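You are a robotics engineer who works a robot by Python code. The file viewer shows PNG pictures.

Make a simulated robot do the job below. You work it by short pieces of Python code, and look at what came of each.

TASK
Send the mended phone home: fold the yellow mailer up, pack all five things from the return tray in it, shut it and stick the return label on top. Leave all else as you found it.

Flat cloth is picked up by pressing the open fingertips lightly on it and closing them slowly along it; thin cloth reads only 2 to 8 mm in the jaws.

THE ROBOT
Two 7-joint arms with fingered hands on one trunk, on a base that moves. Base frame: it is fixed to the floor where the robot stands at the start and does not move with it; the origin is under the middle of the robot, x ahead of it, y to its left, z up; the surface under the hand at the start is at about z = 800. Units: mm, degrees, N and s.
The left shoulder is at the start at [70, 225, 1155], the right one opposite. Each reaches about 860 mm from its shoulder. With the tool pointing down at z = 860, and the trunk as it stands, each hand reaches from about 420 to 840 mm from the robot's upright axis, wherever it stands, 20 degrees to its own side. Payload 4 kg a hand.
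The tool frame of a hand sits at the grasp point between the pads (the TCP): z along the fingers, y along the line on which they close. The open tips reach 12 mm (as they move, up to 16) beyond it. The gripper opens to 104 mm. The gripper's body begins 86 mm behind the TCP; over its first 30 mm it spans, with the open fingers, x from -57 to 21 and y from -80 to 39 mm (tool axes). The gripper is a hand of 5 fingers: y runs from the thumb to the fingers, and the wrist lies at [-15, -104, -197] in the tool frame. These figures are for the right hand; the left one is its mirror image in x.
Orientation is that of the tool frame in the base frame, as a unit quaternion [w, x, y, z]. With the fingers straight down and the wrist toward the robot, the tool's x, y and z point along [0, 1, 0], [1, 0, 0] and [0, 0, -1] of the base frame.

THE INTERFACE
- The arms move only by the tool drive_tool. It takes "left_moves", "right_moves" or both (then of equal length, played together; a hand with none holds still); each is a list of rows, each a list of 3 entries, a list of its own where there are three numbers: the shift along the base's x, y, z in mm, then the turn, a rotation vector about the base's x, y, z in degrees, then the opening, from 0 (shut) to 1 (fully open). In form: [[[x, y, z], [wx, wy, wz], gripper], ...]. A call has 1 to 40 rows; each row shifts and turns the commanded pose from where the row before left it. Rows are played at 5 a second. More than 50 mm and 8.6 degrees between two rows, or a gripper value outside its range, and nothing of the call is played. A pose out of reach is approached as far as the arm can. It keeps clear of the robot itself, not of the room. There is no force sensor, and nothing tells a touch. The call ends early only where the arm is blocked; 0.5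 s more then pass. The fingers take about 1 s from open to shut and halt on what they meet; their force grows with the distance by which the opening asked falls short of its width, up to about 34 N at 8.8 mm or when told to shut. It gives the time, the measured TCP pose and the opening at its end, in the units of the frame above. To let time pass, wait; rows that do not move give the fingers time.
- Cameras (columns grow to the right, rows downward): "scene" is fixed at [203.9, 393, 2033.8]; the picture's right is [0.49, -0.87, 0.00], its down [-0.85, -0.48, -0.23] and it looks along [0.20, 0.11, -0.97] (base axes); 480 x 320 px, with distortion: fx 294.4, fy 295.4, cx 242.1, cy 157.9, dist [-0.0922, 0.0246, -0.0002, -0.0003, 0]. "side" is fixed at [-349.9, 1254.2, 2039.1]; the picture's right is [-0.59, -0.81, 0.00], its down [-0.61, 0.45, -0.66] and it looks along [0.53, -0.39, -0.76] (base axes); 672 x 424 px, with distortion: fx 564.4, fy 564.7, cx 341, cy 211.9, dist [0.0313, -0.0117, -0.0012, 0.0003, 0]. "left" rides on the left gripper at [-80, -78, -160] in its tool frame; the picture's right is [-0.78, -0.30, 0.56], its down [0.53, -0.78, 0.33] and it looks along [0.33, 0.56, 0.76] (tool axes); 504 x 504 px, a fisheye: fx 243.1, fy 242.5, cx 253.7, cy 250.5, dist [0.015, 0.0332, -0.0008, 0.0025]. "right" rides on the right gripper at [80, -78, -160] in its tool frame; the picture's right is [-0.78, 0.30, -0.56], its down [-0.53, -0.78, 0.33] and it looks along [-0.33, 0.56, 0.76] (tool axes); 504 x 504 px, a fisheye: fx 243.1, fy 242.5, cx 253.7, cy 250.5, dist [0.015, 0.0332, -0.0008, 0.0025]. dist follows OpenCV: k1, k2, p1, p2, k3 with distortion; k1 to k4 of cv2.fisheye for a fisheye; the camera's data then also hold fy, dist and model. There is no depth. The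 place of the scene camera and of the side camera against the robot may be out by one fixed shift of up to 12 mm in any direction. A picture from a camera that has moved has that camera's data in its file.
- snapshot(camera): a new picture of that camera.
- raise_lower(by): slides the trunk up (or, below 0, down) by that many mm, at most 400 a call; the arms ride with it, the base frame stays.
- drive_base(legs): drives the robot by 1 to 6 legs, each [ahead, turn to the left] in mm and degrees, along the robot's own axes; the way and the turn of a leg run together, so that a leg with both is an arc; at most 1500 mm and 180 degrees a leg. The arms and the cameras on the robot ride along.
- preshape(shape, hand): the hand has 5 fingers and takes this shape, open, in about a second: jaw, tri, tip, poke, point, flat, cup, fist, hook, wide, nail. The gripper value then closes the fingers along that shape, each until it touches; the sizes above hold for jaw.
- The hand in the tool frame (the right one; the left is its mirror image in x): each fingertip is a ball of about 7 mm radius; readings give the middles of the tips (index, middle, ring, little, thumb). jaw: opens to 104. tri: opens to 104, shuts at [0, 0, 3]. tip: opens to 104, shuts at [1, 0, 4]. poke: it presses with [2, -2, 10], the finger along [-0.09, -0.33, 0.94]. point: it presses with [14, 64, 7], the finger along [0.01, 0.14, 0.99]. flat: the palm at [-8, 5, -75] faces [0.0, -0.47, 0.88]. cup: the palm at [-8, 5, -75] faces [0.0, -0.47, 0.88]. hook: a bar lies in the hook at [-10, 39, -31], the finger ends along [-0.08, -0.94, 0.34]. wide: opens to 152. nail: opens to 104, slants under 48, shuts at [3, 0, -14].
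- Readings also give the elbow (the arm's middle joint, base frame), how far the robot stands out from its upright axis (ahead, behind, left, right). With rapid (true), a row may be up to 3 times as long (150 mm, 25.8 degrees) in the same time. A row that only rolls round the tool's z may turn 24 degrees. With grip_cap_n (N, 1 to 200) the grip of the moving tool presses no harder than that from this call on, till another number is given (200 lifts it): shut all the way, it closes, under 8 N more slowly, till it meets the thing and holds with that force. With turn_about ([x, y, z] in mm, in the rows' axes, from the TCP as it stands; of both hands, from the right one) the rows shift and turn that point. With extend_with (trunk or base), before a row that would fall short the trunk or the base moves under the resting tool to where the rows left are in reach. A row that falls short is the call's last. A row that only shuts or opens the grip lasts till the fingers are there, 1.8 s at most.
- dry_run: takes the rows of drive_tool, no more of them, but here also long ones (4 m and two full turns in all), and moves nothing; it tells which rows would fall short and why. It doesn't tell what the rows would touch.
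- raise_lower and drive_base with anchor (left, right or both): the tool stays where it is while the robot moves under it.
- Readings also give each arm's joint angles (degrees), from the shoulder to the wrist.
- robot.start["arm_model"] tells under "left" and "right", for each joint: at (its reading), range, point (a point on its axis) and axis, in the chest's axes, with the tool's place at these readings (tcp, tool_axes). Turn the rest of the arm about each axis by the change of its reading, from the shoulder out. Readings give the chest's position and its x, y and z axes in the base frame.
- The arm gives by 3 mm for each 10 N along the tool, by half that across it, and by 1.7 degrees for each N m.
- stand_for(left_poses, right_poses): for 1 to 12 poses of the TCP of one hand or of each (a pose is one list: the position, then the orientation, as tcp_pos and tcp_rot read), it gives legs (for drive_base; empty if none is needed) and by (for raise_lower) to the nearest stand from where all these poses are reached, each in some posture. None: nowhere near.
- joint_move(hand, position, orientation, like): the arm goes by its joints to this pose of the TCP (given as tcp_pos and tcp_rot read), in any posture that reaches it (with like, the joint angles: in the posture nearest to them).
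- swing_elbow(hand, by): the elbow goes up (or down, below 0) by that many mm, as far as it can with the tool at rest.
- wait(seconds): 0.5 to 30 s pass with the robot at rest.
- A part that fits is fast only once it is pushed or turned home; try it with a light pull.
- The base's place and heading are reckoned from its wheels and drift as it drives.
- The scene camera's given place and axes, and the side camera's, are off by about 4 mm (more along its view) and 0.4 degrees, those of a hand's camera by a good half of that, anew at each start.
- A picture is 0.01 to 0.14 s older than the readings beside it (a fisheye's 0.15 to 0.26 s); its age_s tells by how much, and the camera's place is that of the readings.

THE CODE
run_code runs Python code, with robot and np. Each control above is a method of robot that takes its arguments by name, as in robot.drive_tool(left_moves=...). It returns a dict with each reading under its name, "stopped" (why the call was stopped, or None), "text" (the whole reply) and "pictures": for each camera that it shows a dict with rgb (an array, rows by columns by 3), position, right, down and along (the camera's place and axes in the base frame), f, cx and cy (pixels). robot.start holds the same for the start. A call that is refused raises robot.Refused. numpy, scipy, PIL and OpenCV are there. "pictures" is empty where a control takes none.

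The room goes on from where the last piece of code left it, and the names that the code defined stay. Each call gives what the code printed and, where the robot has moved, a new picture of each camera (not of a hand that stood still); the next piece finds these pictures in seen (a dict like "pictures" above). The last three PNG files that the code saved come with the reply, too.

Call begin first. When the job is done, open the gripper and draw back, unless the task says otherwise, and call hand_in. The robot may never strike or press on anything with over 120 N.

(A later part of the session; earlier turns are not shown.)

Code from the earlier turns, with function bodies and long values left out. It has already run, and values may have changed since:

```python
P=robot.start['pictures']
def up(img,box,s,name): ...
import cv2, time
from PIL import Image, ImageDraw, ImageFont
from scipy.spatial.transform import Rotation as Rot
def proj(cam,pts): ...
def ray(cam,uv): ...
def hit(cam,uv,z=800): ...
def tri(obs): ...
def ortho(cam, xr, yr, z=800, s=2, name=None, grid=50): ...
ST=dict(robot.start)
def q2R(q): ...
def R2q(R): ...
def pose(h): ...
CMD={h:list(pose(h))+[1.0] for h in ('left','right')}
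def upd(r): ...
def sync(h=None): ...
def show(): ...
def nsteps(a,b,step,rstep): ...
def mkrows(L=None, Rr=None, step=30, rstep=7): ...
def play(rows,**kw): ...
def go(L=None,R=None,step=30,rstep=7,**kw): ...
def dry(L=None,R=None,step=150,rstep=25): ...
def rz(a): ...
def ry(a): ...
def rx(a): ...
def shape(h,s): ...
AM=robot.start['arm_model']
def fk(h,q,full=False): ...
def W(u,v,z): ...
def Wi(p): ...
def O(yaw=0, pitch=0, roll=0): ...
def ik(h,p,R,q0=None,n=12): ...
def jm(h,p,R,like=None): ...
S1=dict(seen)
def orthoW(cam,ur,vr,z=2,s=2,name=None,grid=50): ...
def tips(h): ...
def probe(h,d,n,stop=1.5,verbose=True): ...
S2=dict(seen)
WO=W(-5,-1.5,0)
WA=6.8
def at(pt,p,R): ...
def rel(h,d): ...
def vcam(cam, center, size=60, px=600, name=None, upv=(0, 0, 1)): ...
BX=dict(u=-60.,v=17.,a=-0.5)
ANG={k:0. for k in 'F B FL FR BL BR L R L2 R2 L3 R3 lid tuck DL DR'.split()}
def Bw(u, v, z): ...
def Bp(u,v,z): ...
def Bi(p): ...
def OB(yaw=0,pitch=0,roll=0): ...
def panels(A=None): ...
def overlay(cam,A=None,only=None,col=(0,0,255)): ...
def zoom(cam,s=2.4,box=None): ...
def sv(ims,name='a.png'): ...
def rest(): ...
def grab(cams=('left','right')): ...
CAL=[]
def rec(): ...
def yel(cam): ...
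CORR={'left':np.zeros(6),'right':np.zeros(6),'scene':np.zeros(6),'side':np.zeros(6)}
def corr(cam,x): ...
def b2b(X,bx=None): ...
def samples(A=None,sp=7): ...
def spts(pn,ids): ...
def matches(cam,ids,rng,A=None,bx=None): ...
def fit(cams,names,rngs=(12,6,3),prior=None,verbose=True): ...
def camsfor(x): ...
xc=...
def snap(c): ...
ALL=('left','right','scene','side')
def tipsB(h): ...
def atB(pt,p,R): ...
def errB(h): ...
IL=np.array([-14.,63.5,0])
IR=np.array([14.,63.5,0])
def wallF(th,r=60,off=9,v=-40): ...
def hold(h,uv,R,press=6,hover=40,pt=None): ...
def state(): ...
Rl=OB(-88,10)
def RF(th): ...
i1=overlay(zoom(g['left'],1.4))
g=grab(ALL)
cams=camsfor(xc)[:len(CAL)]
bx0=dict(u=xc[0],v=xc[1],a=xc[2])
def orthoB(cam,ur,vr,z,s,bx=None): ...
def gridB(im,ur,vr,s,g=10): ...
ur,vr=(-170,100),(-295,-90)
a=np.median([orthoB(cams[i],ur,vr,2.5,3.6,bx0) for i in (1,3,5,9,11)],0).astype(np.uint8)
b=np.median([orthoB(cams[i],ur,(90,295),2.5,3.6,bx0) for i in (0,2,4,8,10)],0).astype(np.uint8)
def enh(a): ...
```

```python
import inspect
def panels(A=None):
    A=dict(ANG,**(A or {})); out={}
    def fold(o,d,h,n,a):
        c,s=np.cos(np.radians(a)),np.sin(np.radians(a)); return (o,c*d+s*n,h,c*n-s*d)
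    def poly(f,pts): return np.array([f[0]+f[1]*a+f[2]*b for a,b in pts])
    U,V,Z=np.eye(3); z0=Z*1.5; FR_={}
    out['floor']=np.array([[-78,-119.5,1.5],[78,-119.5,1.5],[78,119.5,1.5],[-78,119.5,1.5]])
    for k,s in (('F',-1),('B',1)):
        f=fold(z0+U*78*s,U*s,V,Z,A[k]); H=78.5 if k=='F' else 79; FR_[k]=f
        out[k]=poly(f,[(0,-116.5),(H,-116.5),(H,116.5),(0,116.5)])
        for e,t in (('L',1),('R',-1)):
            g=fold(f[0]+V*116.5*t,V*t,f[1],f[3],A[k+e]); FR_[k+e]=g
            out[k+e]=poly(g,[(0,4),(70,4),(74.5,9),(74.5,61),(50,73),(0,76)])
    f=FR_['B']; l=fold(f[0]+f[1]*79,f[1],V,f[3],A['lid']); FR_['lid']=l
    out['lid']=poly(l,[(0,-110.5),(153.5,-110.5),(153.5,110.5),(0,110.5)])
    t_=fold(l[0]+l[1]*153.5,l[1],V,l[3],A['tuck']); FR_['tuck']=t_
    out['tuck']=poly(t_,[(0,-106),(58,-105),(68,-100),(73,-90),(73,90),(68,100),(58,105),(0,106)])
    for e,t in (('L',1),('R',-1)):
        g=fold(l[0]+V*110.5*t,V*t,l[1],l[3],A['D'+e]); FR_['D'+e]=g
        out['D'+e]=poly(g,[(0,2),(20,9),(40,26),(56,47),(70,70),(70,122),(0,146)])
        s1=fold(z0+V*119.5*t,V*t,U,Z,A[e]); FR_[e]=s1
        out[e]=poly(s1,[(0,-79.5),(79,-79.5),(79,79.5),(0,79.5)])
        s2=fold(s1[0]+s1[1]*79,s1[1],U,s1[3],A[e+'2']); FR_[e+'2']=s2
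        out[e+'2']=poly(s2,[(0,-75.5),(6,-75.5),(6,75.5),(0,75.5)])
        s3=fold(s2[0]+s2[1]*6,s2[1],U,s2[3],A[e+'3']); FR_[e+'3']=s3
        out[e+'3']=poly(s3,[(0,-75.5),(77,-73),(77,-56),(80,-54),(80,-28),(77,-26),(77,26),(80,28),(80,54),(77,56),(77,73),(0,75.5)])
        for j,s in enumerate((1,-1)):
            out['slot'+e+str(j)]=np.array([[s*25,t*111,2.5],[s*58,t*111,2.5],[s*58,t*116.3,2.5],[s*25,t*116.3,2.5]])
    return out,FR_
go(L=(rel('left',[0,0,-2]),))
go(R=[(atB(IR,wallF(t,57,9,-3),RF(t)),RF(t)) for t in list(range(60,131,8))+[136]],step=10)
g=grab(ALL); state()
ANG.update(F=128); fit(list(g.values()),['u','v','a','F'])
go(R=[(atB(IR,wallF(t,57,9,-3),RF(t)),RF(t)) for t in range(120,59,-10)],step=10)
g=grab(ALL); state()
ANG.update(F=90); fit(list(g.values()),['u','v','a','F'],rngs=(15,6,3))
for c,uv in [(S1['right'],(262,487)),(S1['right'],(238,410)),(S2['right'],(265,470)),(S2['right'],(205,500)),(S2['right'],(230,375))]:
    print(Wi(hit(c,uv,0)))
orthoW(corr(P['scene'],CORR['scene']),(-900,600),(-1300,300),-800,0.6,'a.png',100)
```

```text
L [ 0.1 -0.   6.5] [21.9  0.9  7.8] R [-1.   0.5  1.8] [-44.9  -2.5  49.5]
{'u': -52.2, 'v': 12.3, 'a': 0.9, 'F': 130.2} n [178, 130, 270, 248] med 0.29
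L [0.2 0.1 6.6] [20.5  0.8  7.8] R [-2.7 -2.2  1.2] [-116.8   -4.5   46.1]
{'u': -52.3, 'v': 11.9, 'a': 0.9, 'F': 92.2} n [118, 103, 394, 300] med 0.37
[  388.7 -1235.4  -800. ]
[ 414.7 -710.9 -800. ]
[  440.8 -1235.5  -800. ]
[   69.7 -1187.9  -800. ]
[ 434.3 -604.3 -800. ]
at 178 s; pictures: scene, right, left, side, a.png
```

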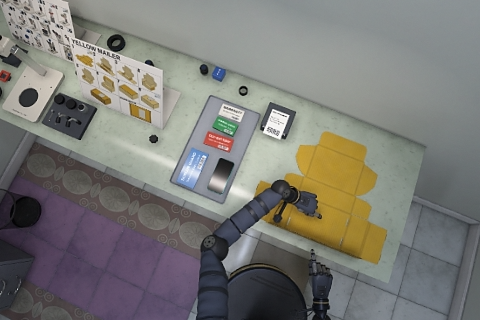

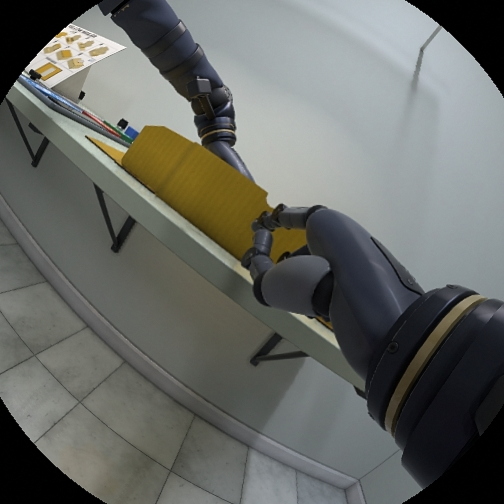

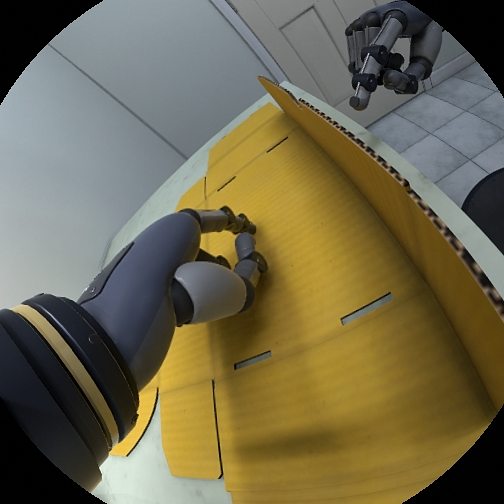

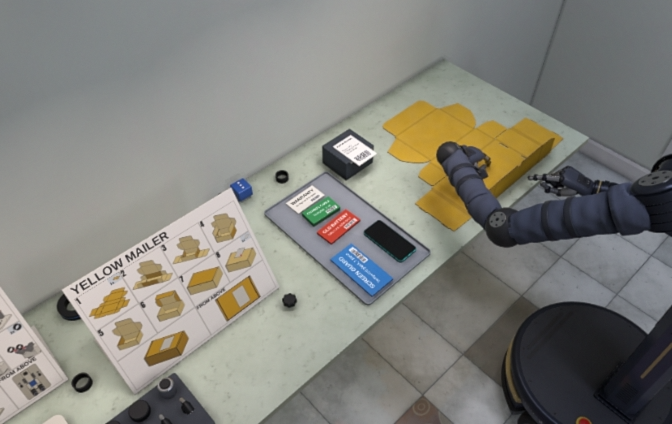

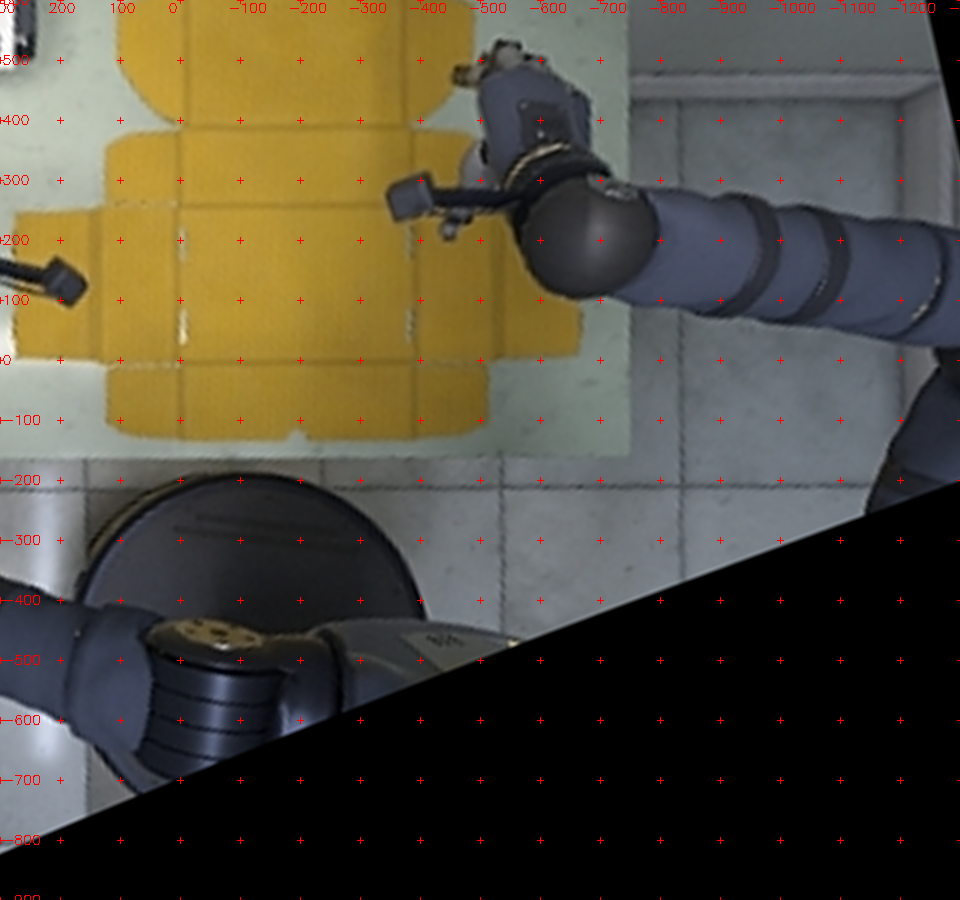

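```python
go(L=[(rel('left',[0,0,30]),),(rel('left',[0,40,130]),),(W(-20,170,170),O(-60,0))],R=[(rel('right',[-20,-20,20]),),(Bp(-110,-60,150),OB(0,10))])
shape('right','jaw')
go(R=(Bp(-77,-30,130),OB(0,0),0.4)); go(R=(Bp(-77,-30,56),),step=20)
go(R=(None,None,0.0),grip_cap_n=15); go(R=(None,None,0.0))
show(); print(tipsB('right'))
```

```text
left [401.2 285.1 970.3] err [-1.   0.7  0.3] rot err 0.3 w 96.0 point J [ 61.  44. -54.  93.  82. -70. -20.] elb [  84.  530. 1094.]
right [313.   81.3 858.2] err [-3.5 -2.3  2.2] rot err 0.9 w 0.4 jaw J [  11.   -3.  -34.  116.  164.   94. -153.] elb [  13. -123.  883.]
t 187.1 base [-153.3, 53.9, 6.2] chest [-153.3, 55.8, 1205.0]
[[-75.3 -24.9  54.3]
 [-75.7 -42.8  55.5]
 [-76.2 -59.9  57.9]
 [-78.5 -74.   69.5]
 [-88.5 -32.6  56. ]]
at 187 s; pictures: scene, right, left, side
```

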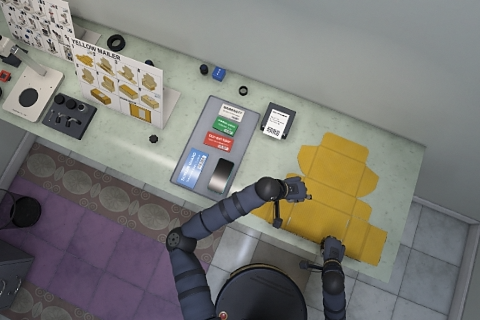

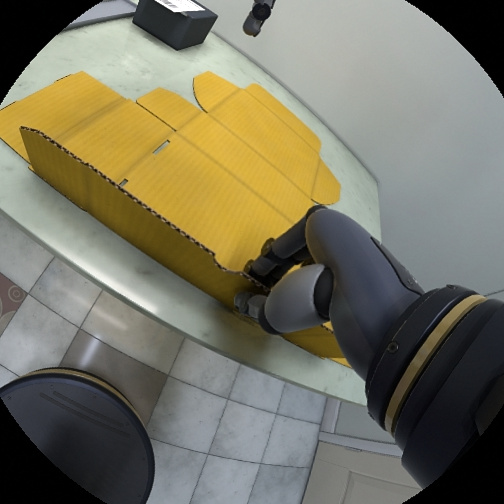

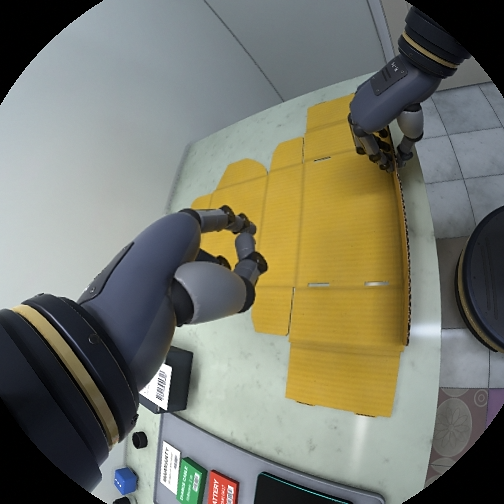

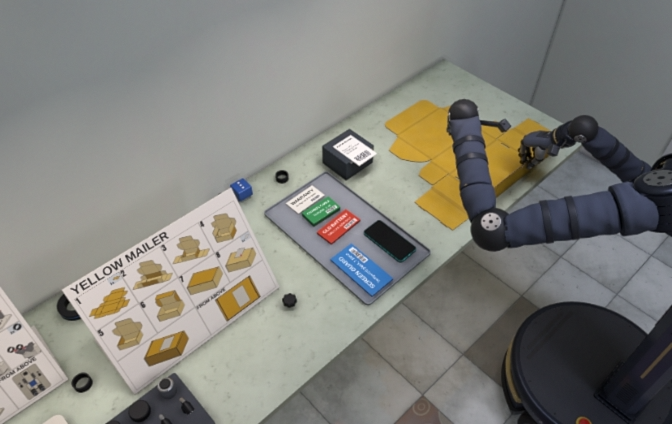

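```python
go(R=(None,None,0.4)); go(R=(Bp(-77,-30,150),))
show()
for m,x in ik('right',CMD['right'][0],CMD['right'][1],None,16): print(round(m),x.round(0),Wi(fk('right',x,True)[2][3]))
```

```text
left [401.2 285.2 970.3] err [-1.   0.8  0.3] rot err 0.3 w 96.0 point J [ 61.  44. -54.  93.  82. -70. -20.] elb [  84.  530. 1094.]
right [311.6  80.9 933.4] err [ -4.9  -2.7 -16.6] rot err 0.9 w 41.5 jaw J [  19.   -7.  -33.  121.  164.  108. -156.] elb [ 55. -97. 899.]
t 189.6 base [-153.3, 53.9, 6.2] chest [-153.3, 55.8, 1205.0]
24 [ 105.   20. -117.  120.   53.  -73.  110.] [-224.7 -316.9  479.4]
24 [  89.   25. -100.  120.   47.  -86.   99.] [-225.2 -342.5  396.7]
24 [  99.   23. -110.  120. -129.   78.  -75.] [-223.1 -330.2  446.3]
13 [  63.   24.  -74.  120.   33. -102.   80.] [-253.2 -336.4  271.1]
5 [  47.   17.  -57.  120.   19. -110.   63.] [-291.2 -299.1  192.7]
2 [  35.    8.  -46.  120.    5. -113.   47.] [-329.8 -250.9  144.9]
at 190 s; pictures: scene, right, side
```

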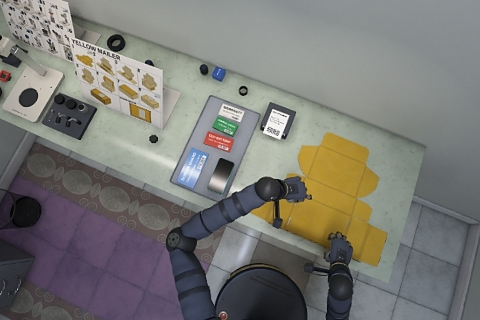

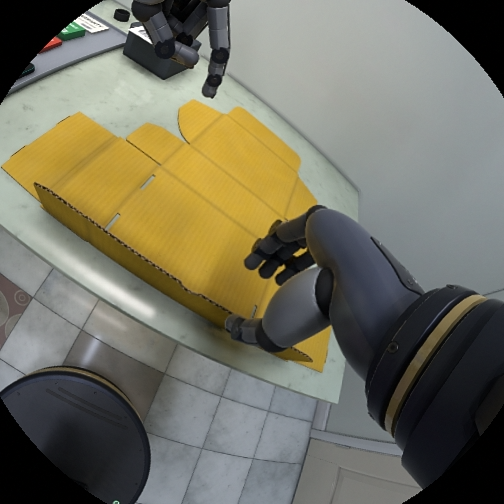

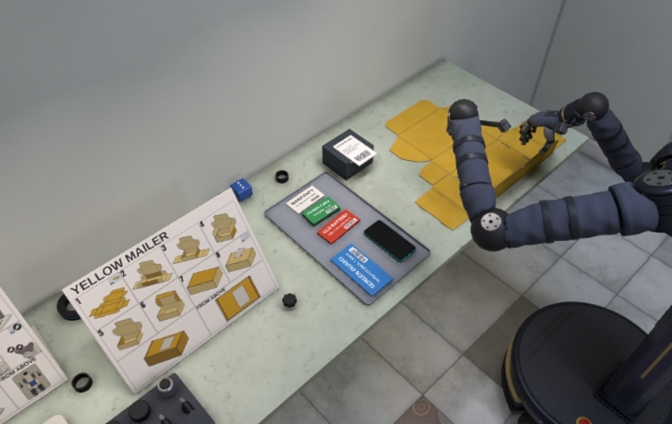

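```python
LAST=None
def play(rows,**kw):
    global LAST
    n=len(next(iter(rows.values()))); r=None
    for i in range(0,n,40):
        r=upd(robot.drive_tool(**{h+'_moves':v[i:i+40] for h,v in rows.items()},**kw)); LAST=r
        extra=[k for k in r if k not in robot.start]
        if extra: print({k:r[k] for k in extra})
        if 'short' in r['text'] and not r['stopped']:
            r['stopped']='short'; print('SHORT:',[l for l in r['text'].split('\n') if 'short' in l])
        if r['stopped']: break
    return r
upd(robot.raise_lower(by=90)); sync()
jm('right',Bp(-77,-60,190),OB(0,8),[50,35,-55,110,35,-80,50])
show()
```

```text
left [ 401.4  286.6 1060.3] err [ 0.3 -0.5  1.5] rot err 0.0 w 96.0 point J [ 62.  45. -55.  93.  83. -69. -20.] elb [  87.  528. 1187.]
right [321.2  53.2 989.7] err [ 0.7 -0.7 -0.3] rot err 0.1 w 41.5 jaw J [ 41.  27. -64. 124.   8. -97.  67.] elb [ 155. -271. 1069.]
t 197.3 base [-153.3, 53.9, 6.2] chest [-154.0, 56.0, 1295.2]
at 197 s; pictures: scene, right, left, side
```

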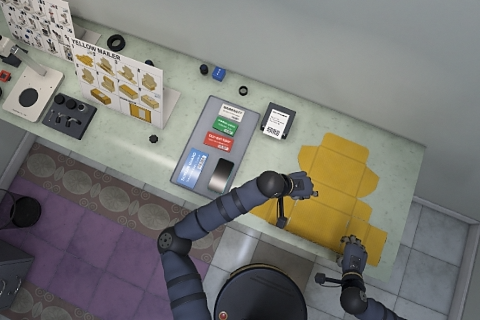

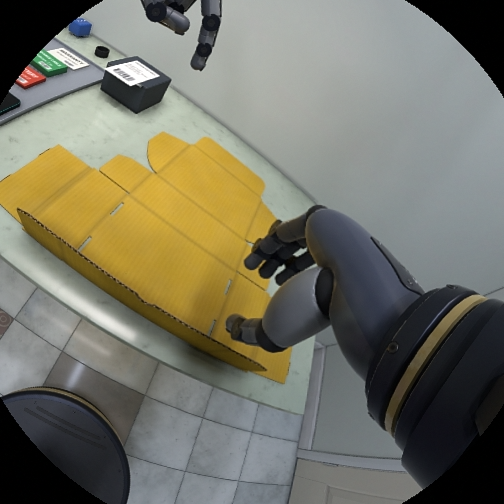

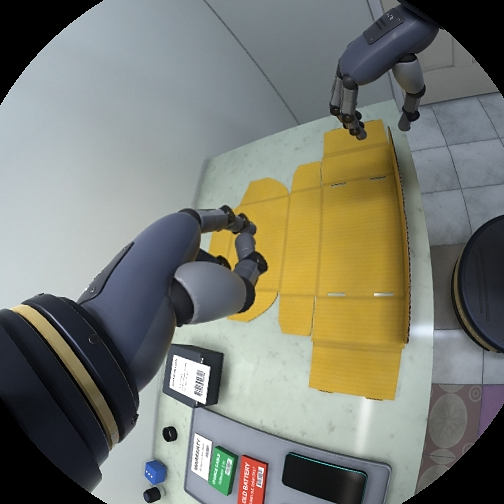

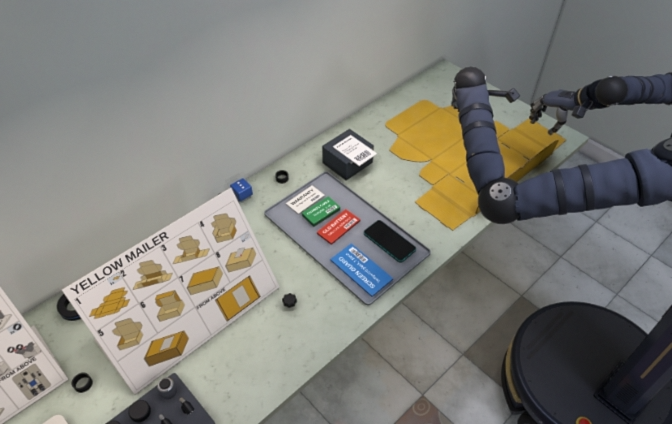

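```python
g=grab(ALL); fit(list(g.values()),['u','v','a','F'])
go(R=(Bp(-76,-30,130),OB(0,0))); go(R=(Bp(-76,-30,56),),step=20)
go(R=(None,None,0.0),grip_cap_n=20); go(R=(None,None,0.0))
print(errB('right'),ST['right_width'])
go(R=(rel('right',[0,0,3]),))
go(R=(rel('right',[0,-100,0]),),step=8)
BX['v']-=100
g=grab(ALL); fit(list(g.values()),['u','v','a','F'],rngs=(25,12,6,3)); show()
```

```text
{'u': -53.7, 'v': 9.4, 'a': -0.8, 'F': 84.3} n [221, 255, 287, 196] med 0.31
{"right joints allow a turn about the tool's z of": [30.0, -240.0]}
{"right joints allow a turn about the tool's z of": [60.0, -230.0]}
{"right joints allow a turn about the tool's z of": [60.0, -230.0]}
{"right joints allow a turn about the tool's z of": [60.0, -230.0]}
[-1.1  0.9  1. ] 0.1
{"right joints allow a turn about the tool's z of": [50.0, -230.0]}
{"right joints allow a turn about the tool's z of": [60.0, -230.0]}
{'u': -50.0, 'v': -95.8, 'a': -4.8, 'F': 85.3} n [313, 226, 324, 204] med 0.27
left [ 401.4  286.5 1060.4] err [ 0.3 -0.6  1.6] rot err 0.0 w 96.0 point J [ 62.  45. -55.  93.  83. -69. -20.] elb [  86.  531. 1188.]
right [326.4 -15.9 860. ] err [-0.8  0.3  1. ] rot err 0.2 w 0.1 jaw J [ 31.  38. -66. 112.   9. -76.  69.] elb [ 107. -329. 1065.]
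t 206.8 base [-153.3, 53.9, 6.2] chest [-154.3, 54.8, 1294.8]
at 207 s; pictures: scene, right, side
```

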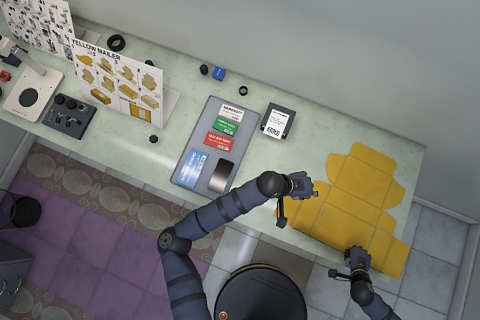

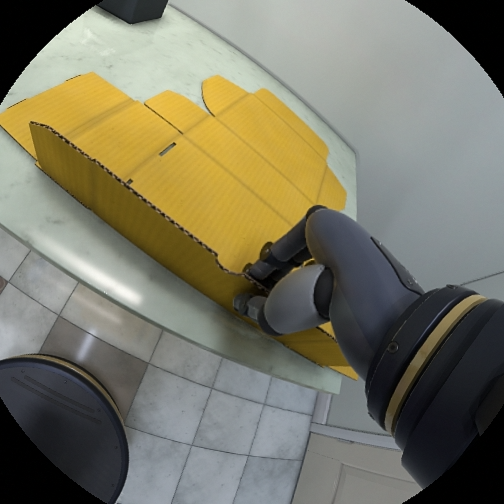

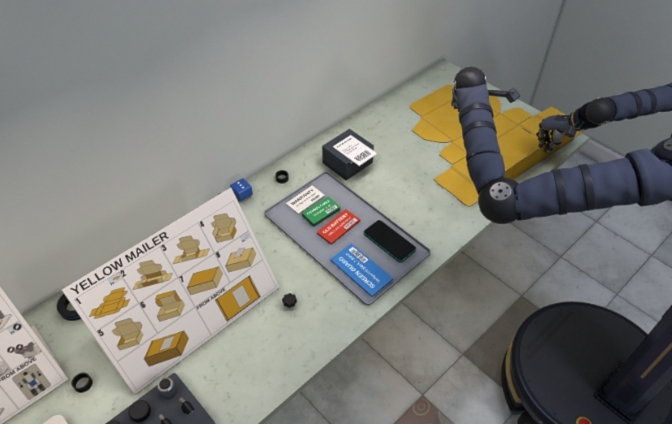

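```python
def play(rows,**kw):
    global LAST
    n=len(next(iter(rows.values()))); r=None
    for i in range(0,n,40):
        r=upd(robot.drive_tool(**{h+'_moves':v[i:i+40] for h,v in rows.items()},**kw)); LAST=r
        extra=[k for k in r if k not in robot.start and 'joints allow' not in k]
        if extra: print({k:r[k] for k in extra})
        if 'short' in r['text'] and not r['stopped']:
            r['stopped']='short'; print('SHORT:',[l for l in r['text'].split('\n') if 'short' in l])
        if r['stopped']: break
    return r
go(R=(rel('right',[0,-112,0]),rz(4)*CMD['right'][1]),step=8)
BX['v']-=108; BX['a']=-1
go(R=(rel('right',[0,0,-3]),))
go(R=(None,None,0.45),grip_cap_n=200); go(R=(rel('right',[0,0,110]),),L=(W(-30,40,200),O(-60,0)))
g=grab(ALL); fit(list(g.values()),['u','v','a','F'],rngs=(25,12,6,3)); show()
sv([overlay(zoom(g['left'],1.4)),overlay(zoom(g['right'],1.4))])
```

```text
{'u': -54.4, 'v': -199.3, 'a': -0.3, 'F': 86.6} n [345, 271, 323, 231] med 0.34
left [ 407.7  154.2 1002.5] err [0.  0.  2.5] rot err 0.1 w 96.0 point J [ 59.  29. -62.  91.  67. -64.  -7.] elb [ 134.  458. 1152.]
right [ 339.3 -126.4  965.8] err [-1.1  1.  -0.2] rot err 0.2 w 47.2 jaw J [ 39.  62. -58. 126.  32. -70.  60.] elb [  83. -430. 1169.]
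t 214.1 base [-153.3, 53.9, 6.2] chest [-154.4, 54.7, 1294.9]
at 214 s; pictures: scene, right, left, side, a.png
```

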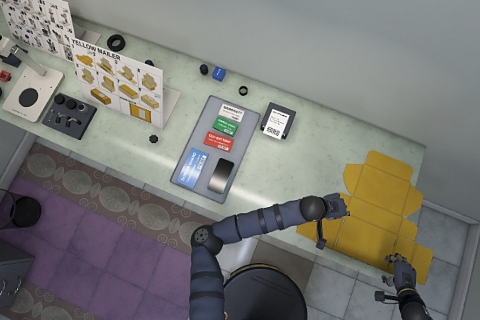

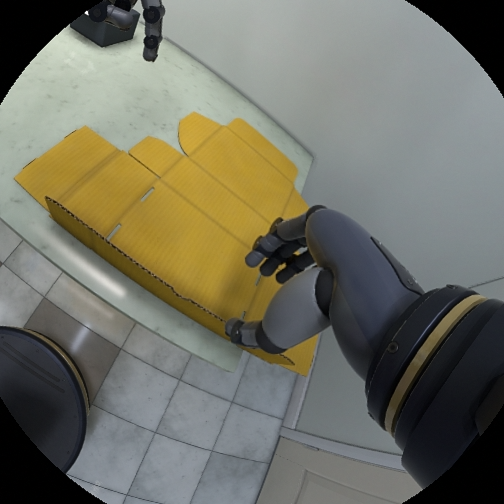

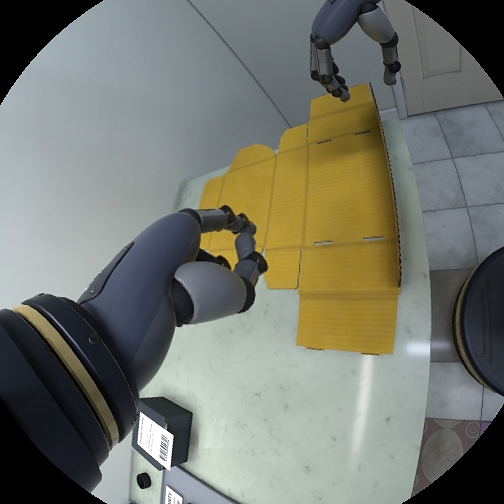

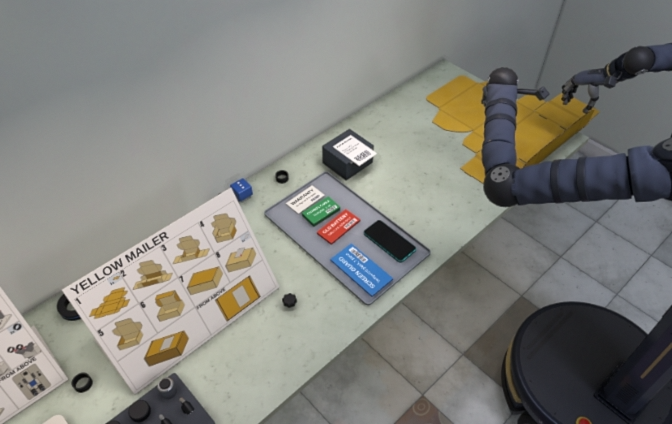

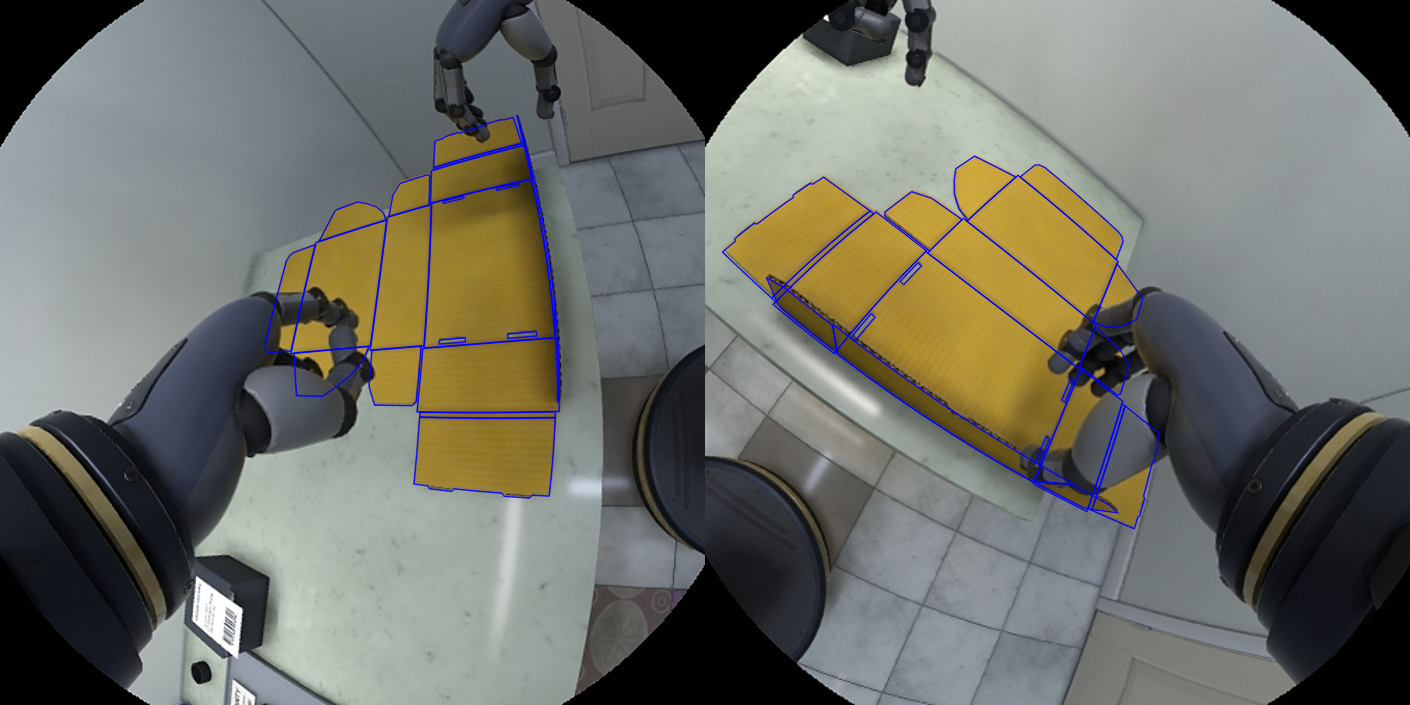

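```python
def rodr(a,t):
    K=np.array([[0,-a[2],a[1]],[a[2],0,-a[0]],[-a[1],a[0],0]]); return np.eye(3)+np.sin(t)*K+(1-np.cos(t))*K@K
AX={h:np.array(AM[h]['axis'])/np.linalg.norm(AM[h]['axis'],axis=1)[:,None] for h in AM}
PT={h:np.array(AM[h]['point']) for h in AM}
def fkc(h,q):
    R=np.eye(3);t=np.zeros(3);ps=[];ax=[]
    for i in range(7):
        ps.append(R@PT[h][i]+t); ax.append(R@AX[h][i])
        Ri=rodr(AX[h][i],np.radians(q[i]-AM[h]['at'][i])); t=R@(PT[h][i]-Ri@PT[h][i])+t; R=R@Ri
    return R@np.array(AM[h]['tcp'])+t,R@np.array(AM[h]['tool_axes']).T,np.array(ps),np.array(ax)
def ikc(h,p,Rm,q0,it=60):
    rng=np.array(AM[h]['range']); q=np.array(q0,float); mid=rng.mean(1); hw=(rng[:,1]-rng[:,0])/2
    for k in range(it):
        P_,R_,ps,ax=fkc(h,q)
        e=np.r_[p-P_,200*Rot.from_matrix(Rm@R_.T).as_rotvec()]
        J=np.vstack([np.cross(ax,P_-ps).T,200*ax.T])*np.pi/180
        Ji=J.T@np.linalg.inv(J@J.T+0.05*np.eye(6)); x=(q-mid)/hw
        dq=Ji@e+(np.eye(7)-Ji@J)@(-8*x**5-1*x)*(k<it-8)
        dq*=min(1,15/np.abs(dq).max()); q=np.clip(q+dq,rng[:,0],rng[:,1])
    P_,R_,ps,ax=fkc(h,q); err=np.linalg.norm(np.r_[p-P_,200*Rot.from_matrix(Rm@R_.T).as_rotvec()])
    return q,err,np.min(np.minimum(q-rng[:,0],rng[:,1]-q)),ps
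SEEDS=[[50,35,-55,90,60,-60,0],[50,35,-55,70,-100,60,120],[40,30,-50,60,100,-70,-80],[10,20,-50,100,-80,-60,90]]
def best(h,p,R,base=None,seeds=None):
    if base is None: C=np.array(ST['chest axes']).T; c=np.array(ST['chest position'])
    else: C=rz(WA+base[2]).as_matrix(); c=W(base[0],base[1],base[3]-800)
    out=[]
    for s in (seeds or SEEDS):
        q,e,m,ps=ikc(h,C.T@(p-c),C.T@R.as_matrix(),s); out.append(((m if e<2 else -e),q,Wi(C@ps[3]+c)))
    return out
KP=[('right',IR,(245,-160,-15),OB(75,55)),('right',IR,(100,-130,150),OB(105,45)),('right',IR,(118,-95,50),OB(110,45)),('right',IR,(20,-95,100),OB(115,30)),('right',IR,(88,-170,45),OB(100,50)),('right',IR,(0,-180,-15),OB(80,55)),
    ('left',IL,(-25,-70,9),OB(-85,10)),('left',IL,(-88,-90,9),OB(-20,15))]
for base in [(-600,0,0,1295),(-480,-250,0,1250),(-450,-330,15,1250),(-420,-400,25,1250),(-480,-400,25,1250),(-400,-500,40,1250)]:
    print(base,[ [int(o[0]) for o in best(h,atB(pt,p,R),R,base,SEEDS[:3])] for h,pt,p,R in KP])
```

```text
(-600, 0, 0, 1295) [[-213, -245, -246], [-142, -129, -142], [-184, -180, -183], [-83, -83, -82], [-184, -162, -183], [-134, -134, -140], [4, 6, 4], [5, -345, 4]]
(-480, -250, 0, 1250) [[-91, -90, -91], [12, 21, 12], [-42, -45, -45], [23, 35, 23], [-23, -23, -24], [20, 31, 20], [43, 40, 43], [21, -31, 21]]
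(-450, -330, 15, 1250) [[-37, -37, -37], [27, 43, 27], [18, 26, 17], [37, 52, 36], [20, 33, 20], [29, 48, 29], [49, 49, 49], [17, 3, 17]]
(-420, -400, 25, 1250) [[9, 9, 9], [38, 55, 37], [29, 44, 29], [45, 45, 45], [30, 48, 29], [56, 47, 29], [48, 54, 47], [16, 13, 16]]
(-480, -400, 25, 1250) [[-32, -32, -32], [32, 49, 31], [21, 27, 21], [41, 57, 40], [25, 39, 24], [54, 54, 31], [43, 47, 43], [21, 7, 21]]
(-400, -500, 40, 1250) [[45, 45, 32], [44, 44, 44], [40, 58, 39], [37, 37, 37], [39, 58, 39], [47, 36, 19], [35, 44, 34], [22, 22, 22]]
at 214 s; pictures: none, as the robot has not moved
```

```python
FIX={}
for k in ('scene','side'):
    c=snap(k); FIX[k]=dict(position=Wi(c['position']),**{a:rz(-WA).apply(c[a]) for a in ('right','down','along')})
def snap(c):
    cam=robot.snapshot(camera=c)['pictures'][c]
    if c in FIX:
        cam=dict(cam); cam['position']=W(*FIX[c]['position'])
        for a in ('right','down','along'): cam[a]=rz(WA).apply(FIX[c][a])
        return cam
    return corr(cam,CORR[c])
def baseW():
    x,y,h=ST['robot x, y, heading']; p=Wi([x,y,800]); return p[0],p[1],h-WA
def wrap(a): return (a+180)%360-180
def drive_to(u,v,a,rev=False):
    u0,v0,a0=baseW(); d=np.hypot(u-u0,v-v0); b=np.degrees(np.arctan2(v-v0,u-u0))
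    if rev: b+=180; d=-d
    legs=[[0,float(wrap(b-a0))],[float(d),0],[0,float(wrap(a-b))]]; print(legs)
    r=upd(robot.drive_base(legs=legs)); sync(); print(baseW()); return r
def register(cams,extra=()):
    # the box has not moved: shift the work frame so that it fits again
    global WO,WA
    b0=dict(BX); fit(cams,['u','v','a']+list(extra),rngs=(25,12,6,3))
    c=Bp(0,0,0); WA=WA+BX['a']-b0['a']; WO=c-rz(WA).apply([b0['u'],b0['v'],0]); BX.update(b0); print('WO',WO,'WA',WA)
go(R=(rel('right',[0,0,40]),))
drive_to(-410,-490,38,rev=True); show()
```

```text
[[0, 111.41399816205018], [-531.5633379717217, 0], [0, -72.8139981620502]]
(np.float64(-423.29430607772895), np.float64(-483.3660840392084), 39.300000000000004)
left [ 449.4   21.  1002.4] err [0. 0. 0.] rot err 0.0 w 96.0 point J [ 59.  29. -62.  91.  67. -64.  -7.] elb [  46.   79. 1150.]
right [ 576.  -237.2 1005.4] err [0. 0. 0.] rot err 0.0 w 47.2 jaw J [ 43.  63. -56. 129.  38. -74.  58.] elb [ 582. -631. 1183.]
t 225.9 base [79.1, -412.1, 46.1] chest [78.9, -413.9, 1295.3]
at 226 s; pictures: scene, right, left, side
```

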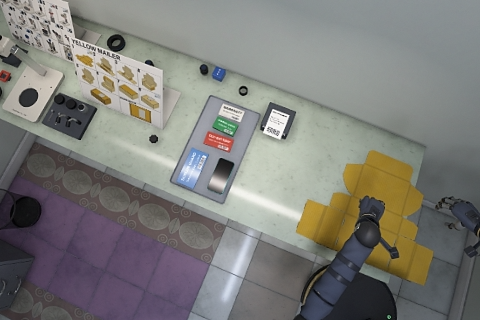

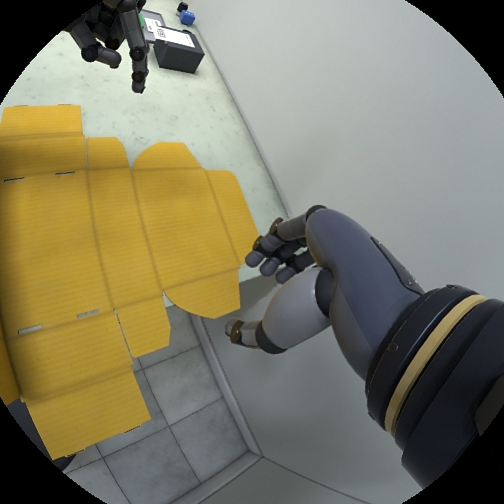

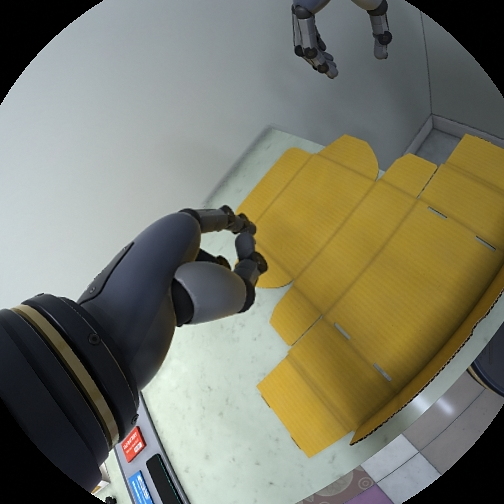

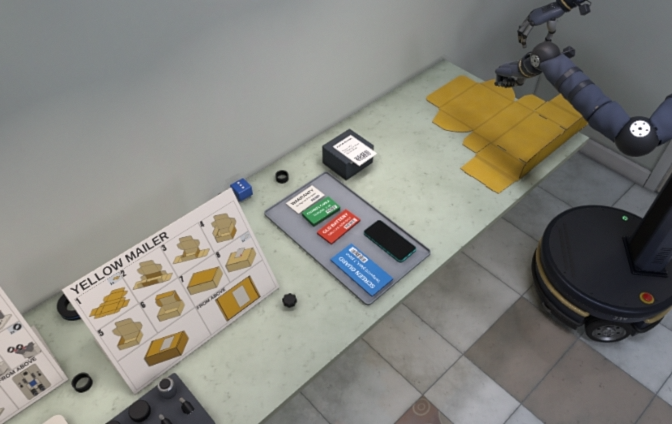

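```python
g=grab(); register(list(g.values()),['F'])
g=grab(('scene','side')); b=dict(BX); fit(list(g.values()),['u','v','a']); BX.update(b)
upd(robot.raise_lower(by=-40)); sync()
shape('right','point'); rest()
Rl=OB(-75,10); Rr=OB(70,55)
for h,pt,p,R in [('left',IL,(0,-50,9),Rl),('right',IR,(240,-162,-22),Rr)]:
    for m,q,e in best(h,atB(pt,p,R),R,None,[ST[h+'_joint angles']]+SEEDS): print(h,round(m),q.round(0),e)
dry(L=[(atB(IL,(0,-50,120),Rl),Rl),(atB(IL,(0,-50,9),Rl),Rl)])
dry(R=[(atB(IR,(220,-240,90),Rr),Rr),(atB(IR,(220,-225,-22),Rr),Rr),(atB(IR,(240,-162,-22),Rr),Rr)])
```

```text
{'u': -73.8, 'v': -212.7, 'a': -0.7, 'F': 86.8} n [200, 176] med 0.48
WO [426.3 102.1 800. ] WA 6.327633360646542
{'u': -54.4, 'v': -199.0, 'a': -0.2} n [364, 272] med 0.23
left 42 [ 41.  19. -60.  72.  91. -73. -83.] [-384.1  -47.1  223.1]
left 42 [ 41.  19. -59.  72.  91. -73. -83.] [-384.3  -48.1  222.1]
left 46 [ 51.  23. -78.  72. -74.  62.  96.] [-372.9  -14.6  263.5]
left 41 [ 40.  19. -58.  72.  90. -74. -83.] [-384.6  -50.2  220.1]
left 46 [ 63.  23. -99.  72. -55.  52.  90.] [-350.3    6.1  311.8]
right 47 [  0.  24.  -2.  49. -29.  59.  44.] [-101.3 -691.7  154.4]
right 47 [ 12.  42. -57.  49.  32.  60.  18.] [ -20.6 -721.2  207.6]
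right 47 [  1.  27.  -8.  49. -22.  58.  41.] [ -93.3 -699.8  159.8]
right 30 [   6.    7.   39.   49.  105.  -74. -124.] [-130.5 -611.4  133.5]
right -51 [  37.   43. -117.   50. -101.  -76.  172.] [  44.3 -674.3  249.6]
every row is in reach
left fingertips at the last pose, as now bent (base frame): [[399.0, -151.0, 807.0], [394.0, -69.0, 852.0], [406.0, -60.0, 857.0], [417.0, -55.0, 861.0], [383.0, -119.0, 829.0]]
every row is in reach
right fingertips at the last pose, as now bent (base frame): [[651.0, -237.0, 776.0], [653.0, -327.0, 751.0], [666.0, -337.0, 753.0], [677.0, -343.0, 755.0], [637.0, -275.0, 765.0]]
at 230 s; pictures: scene, right, left, side
```

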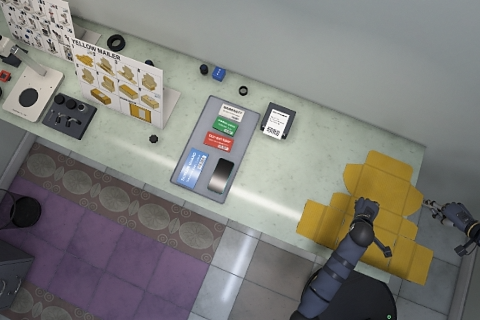

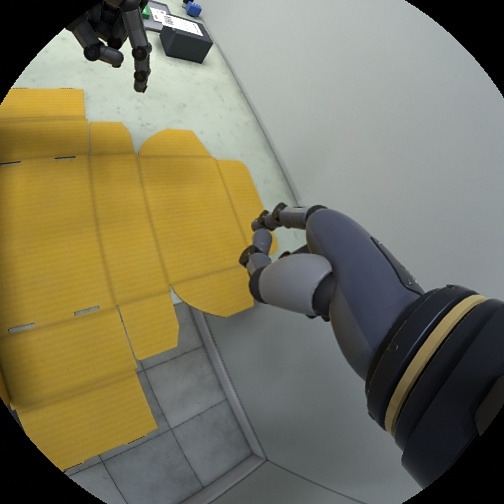

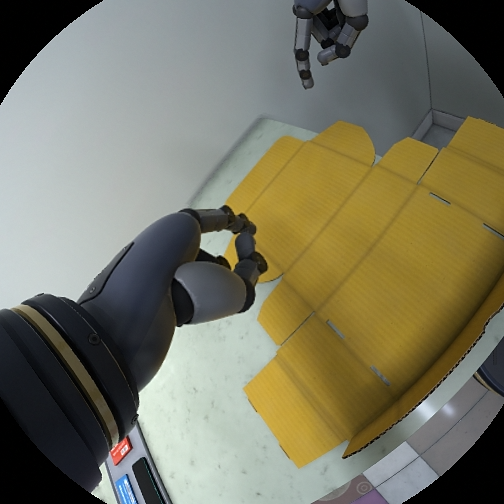

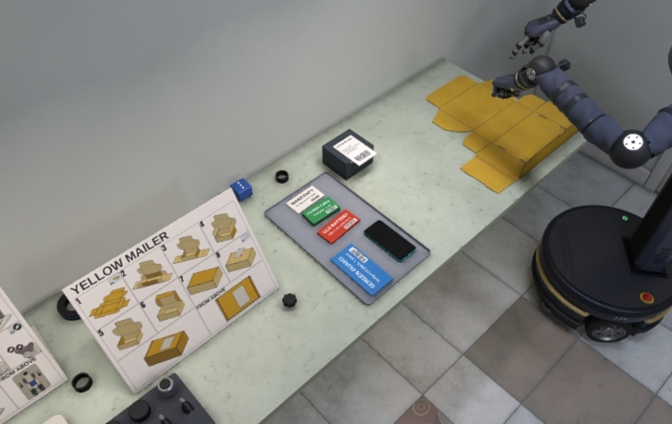

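```python
def onp(k,a,b,off=9,A=None):
    f=panels(A)[1][k]; return f[0]+f[1]*a+f[2]*b-f[3]*off
def Alift(t):
    f=min(t/37,1); return dict(B=t,lid=20*f,DR=20*f)
def RB(t): return OB(72+23*min(t/60,1),63-13*min(t/90,1))
hold('left',(-10,-55),Rl,9,110)
Rr=RB(0)
go(R=[(atB(IR,(220,-245,90),Rr),Rr),(atB(IR,(230,-225,-24),Rr),Rr),(atB(IR,(247,-157,-24),Rr),Rr)])
state()
go(R=[(atB(IR,onp('DR',46,92,9,Alift(t)),RB(t)),RB(t)) for t in range(0,46,5)],step=14)
ANG.update(Alift(45)); g=grab(ALL); state()
fit(list(g.values()),['u','v','a','B','lid','DR','F'],rngs=(25,12,6,3))
sv([overlay(zoom(g['left'],1.4)),overlay(zoom(g['side'],3,(370,0,620,230)))])
```

```text
L [ 2.4 -3.5  5.4] [ -7.8 -57.7   6.8] R [ 0.6  0.  -0.1] [ 247.6 -157.3  -24.5]
L [ 2.6 -3.1  5.4] [ -8.4 -56.8   6.5] R [ 0.6  0.6 -0.7] [ 167.2 -156.6  142.9]
{'u': -58.1, 'v': -200.1, 'a': 0.1, 'B': 48.1, 'lid': 11.7, 'DR': 20.6, 'F': 86.5} n [186, 204, 330, 242] med 0.86
at 244 s; pictures: scene, right, left, side, a.png
```

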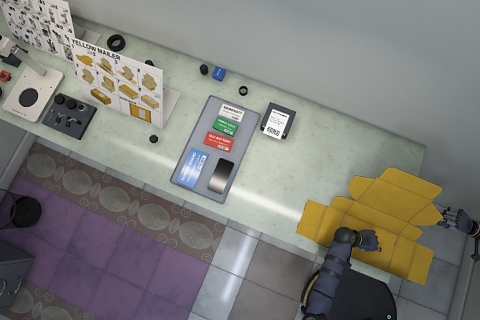

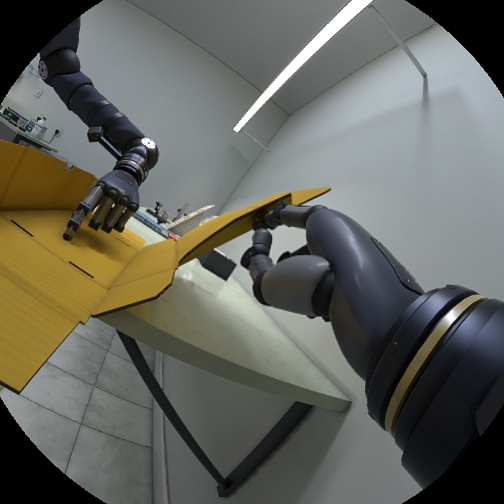

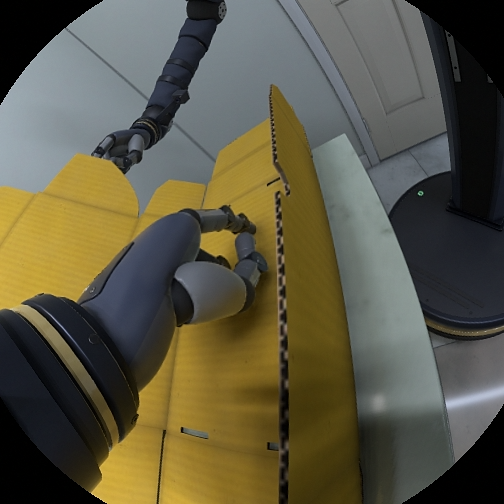

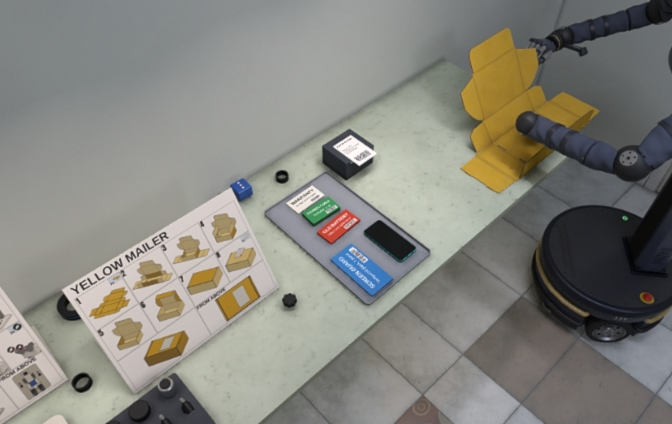

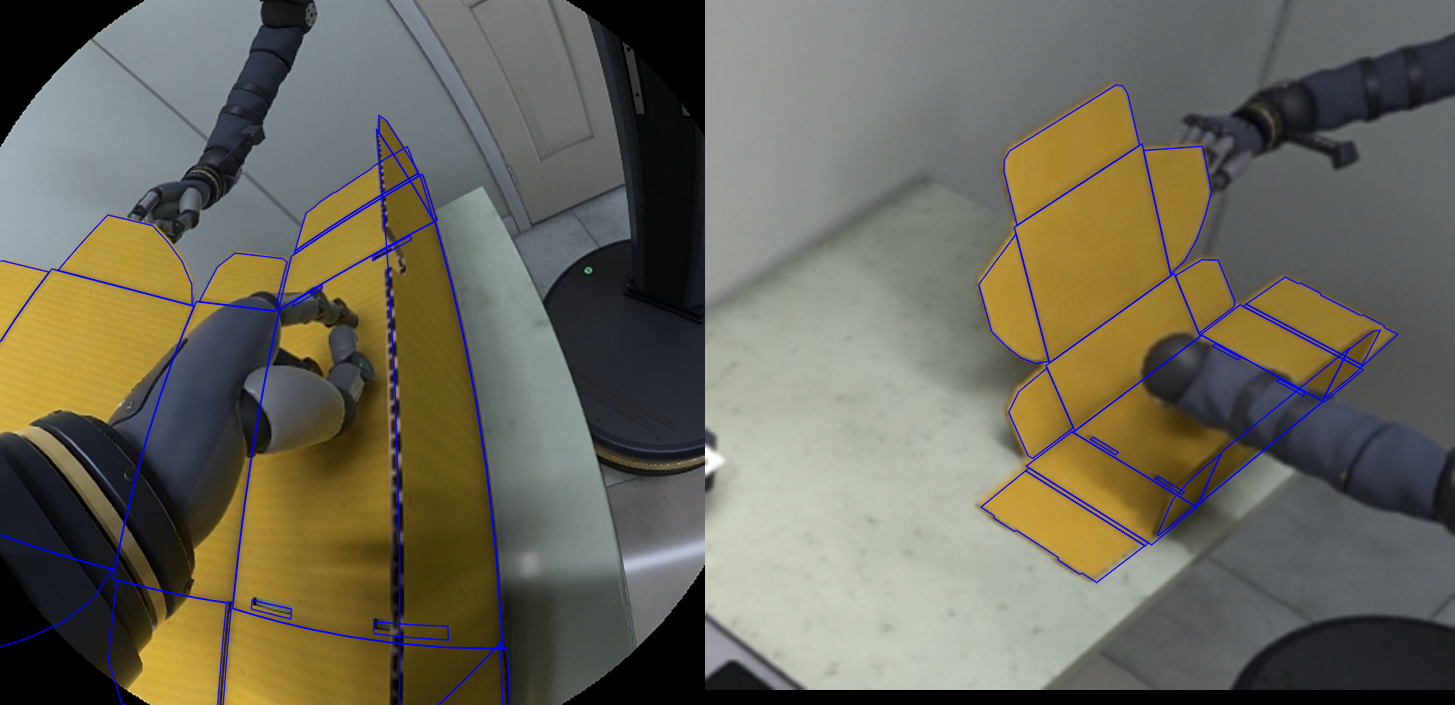

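```python
BX.update(u=-55.5,v=-199.5,a=-0.1)
def Alift(t): return dict(B=t,lid=14,DR=20)
go(R=[(atB(IR,onp('DR',44,92,9,Alift(t)),RB(t)),RB(t)) for t in range(52,97,4)],step=14)
ANG.update(Alift(95)); g=grab(ALL); state()
fit(list(g.values()),['u','v','a','B','lid','DR'],rngs=(25,12,6,3))
i1=overlay(zoom(g['side'],3,(370,0,620,230)))
def Arel(f): return dict(B=96-37*f,lid=14*(1-f),DR=20*(1-f))
go(R=[(atB(IR,onp('DR',44,92,9,Arel(f)),RB(80)),RB(80)) for f in np.arange(0.1,1.21,0.1)],step=14)
ANG.update(Arel(1)); g=grab(ALL); state()
fit(list(g.values()),['u','v','a','B','lid','DR'],rngs=(25,12,6,3))
sv([i1,overlay(zoom(g['side'],3,(370,0,620,230)))])
```

```text
L [ 2.  -4.8  6. ] [ -7.5 -58.6   7.5] R [ 0.2  0.6 -1.4] [  32.6 -154.8  162.7]
{'u': -56.8, 'v': -199.8, 'a': -0.4, 'B': 97.5, 'lid': 11.7, 'DR': 17.1} n [155, 231, 506, 247] med 0.67
L [ 1.9 -4.6  6. ] [ -6.8 -57.4   7.4] R [ 1.1  0.8 -3.3] [ 198.2 -153.3  121.1]
{'u': -57.9, 'v': -200.1, 'a': -0.2, 'B': 57.7, 'lid': 4.7, 'DR': 10.4} n [184, 298, 335, 241] med 0.76
at 254 s; pictures: scene, right, side, a.png
```

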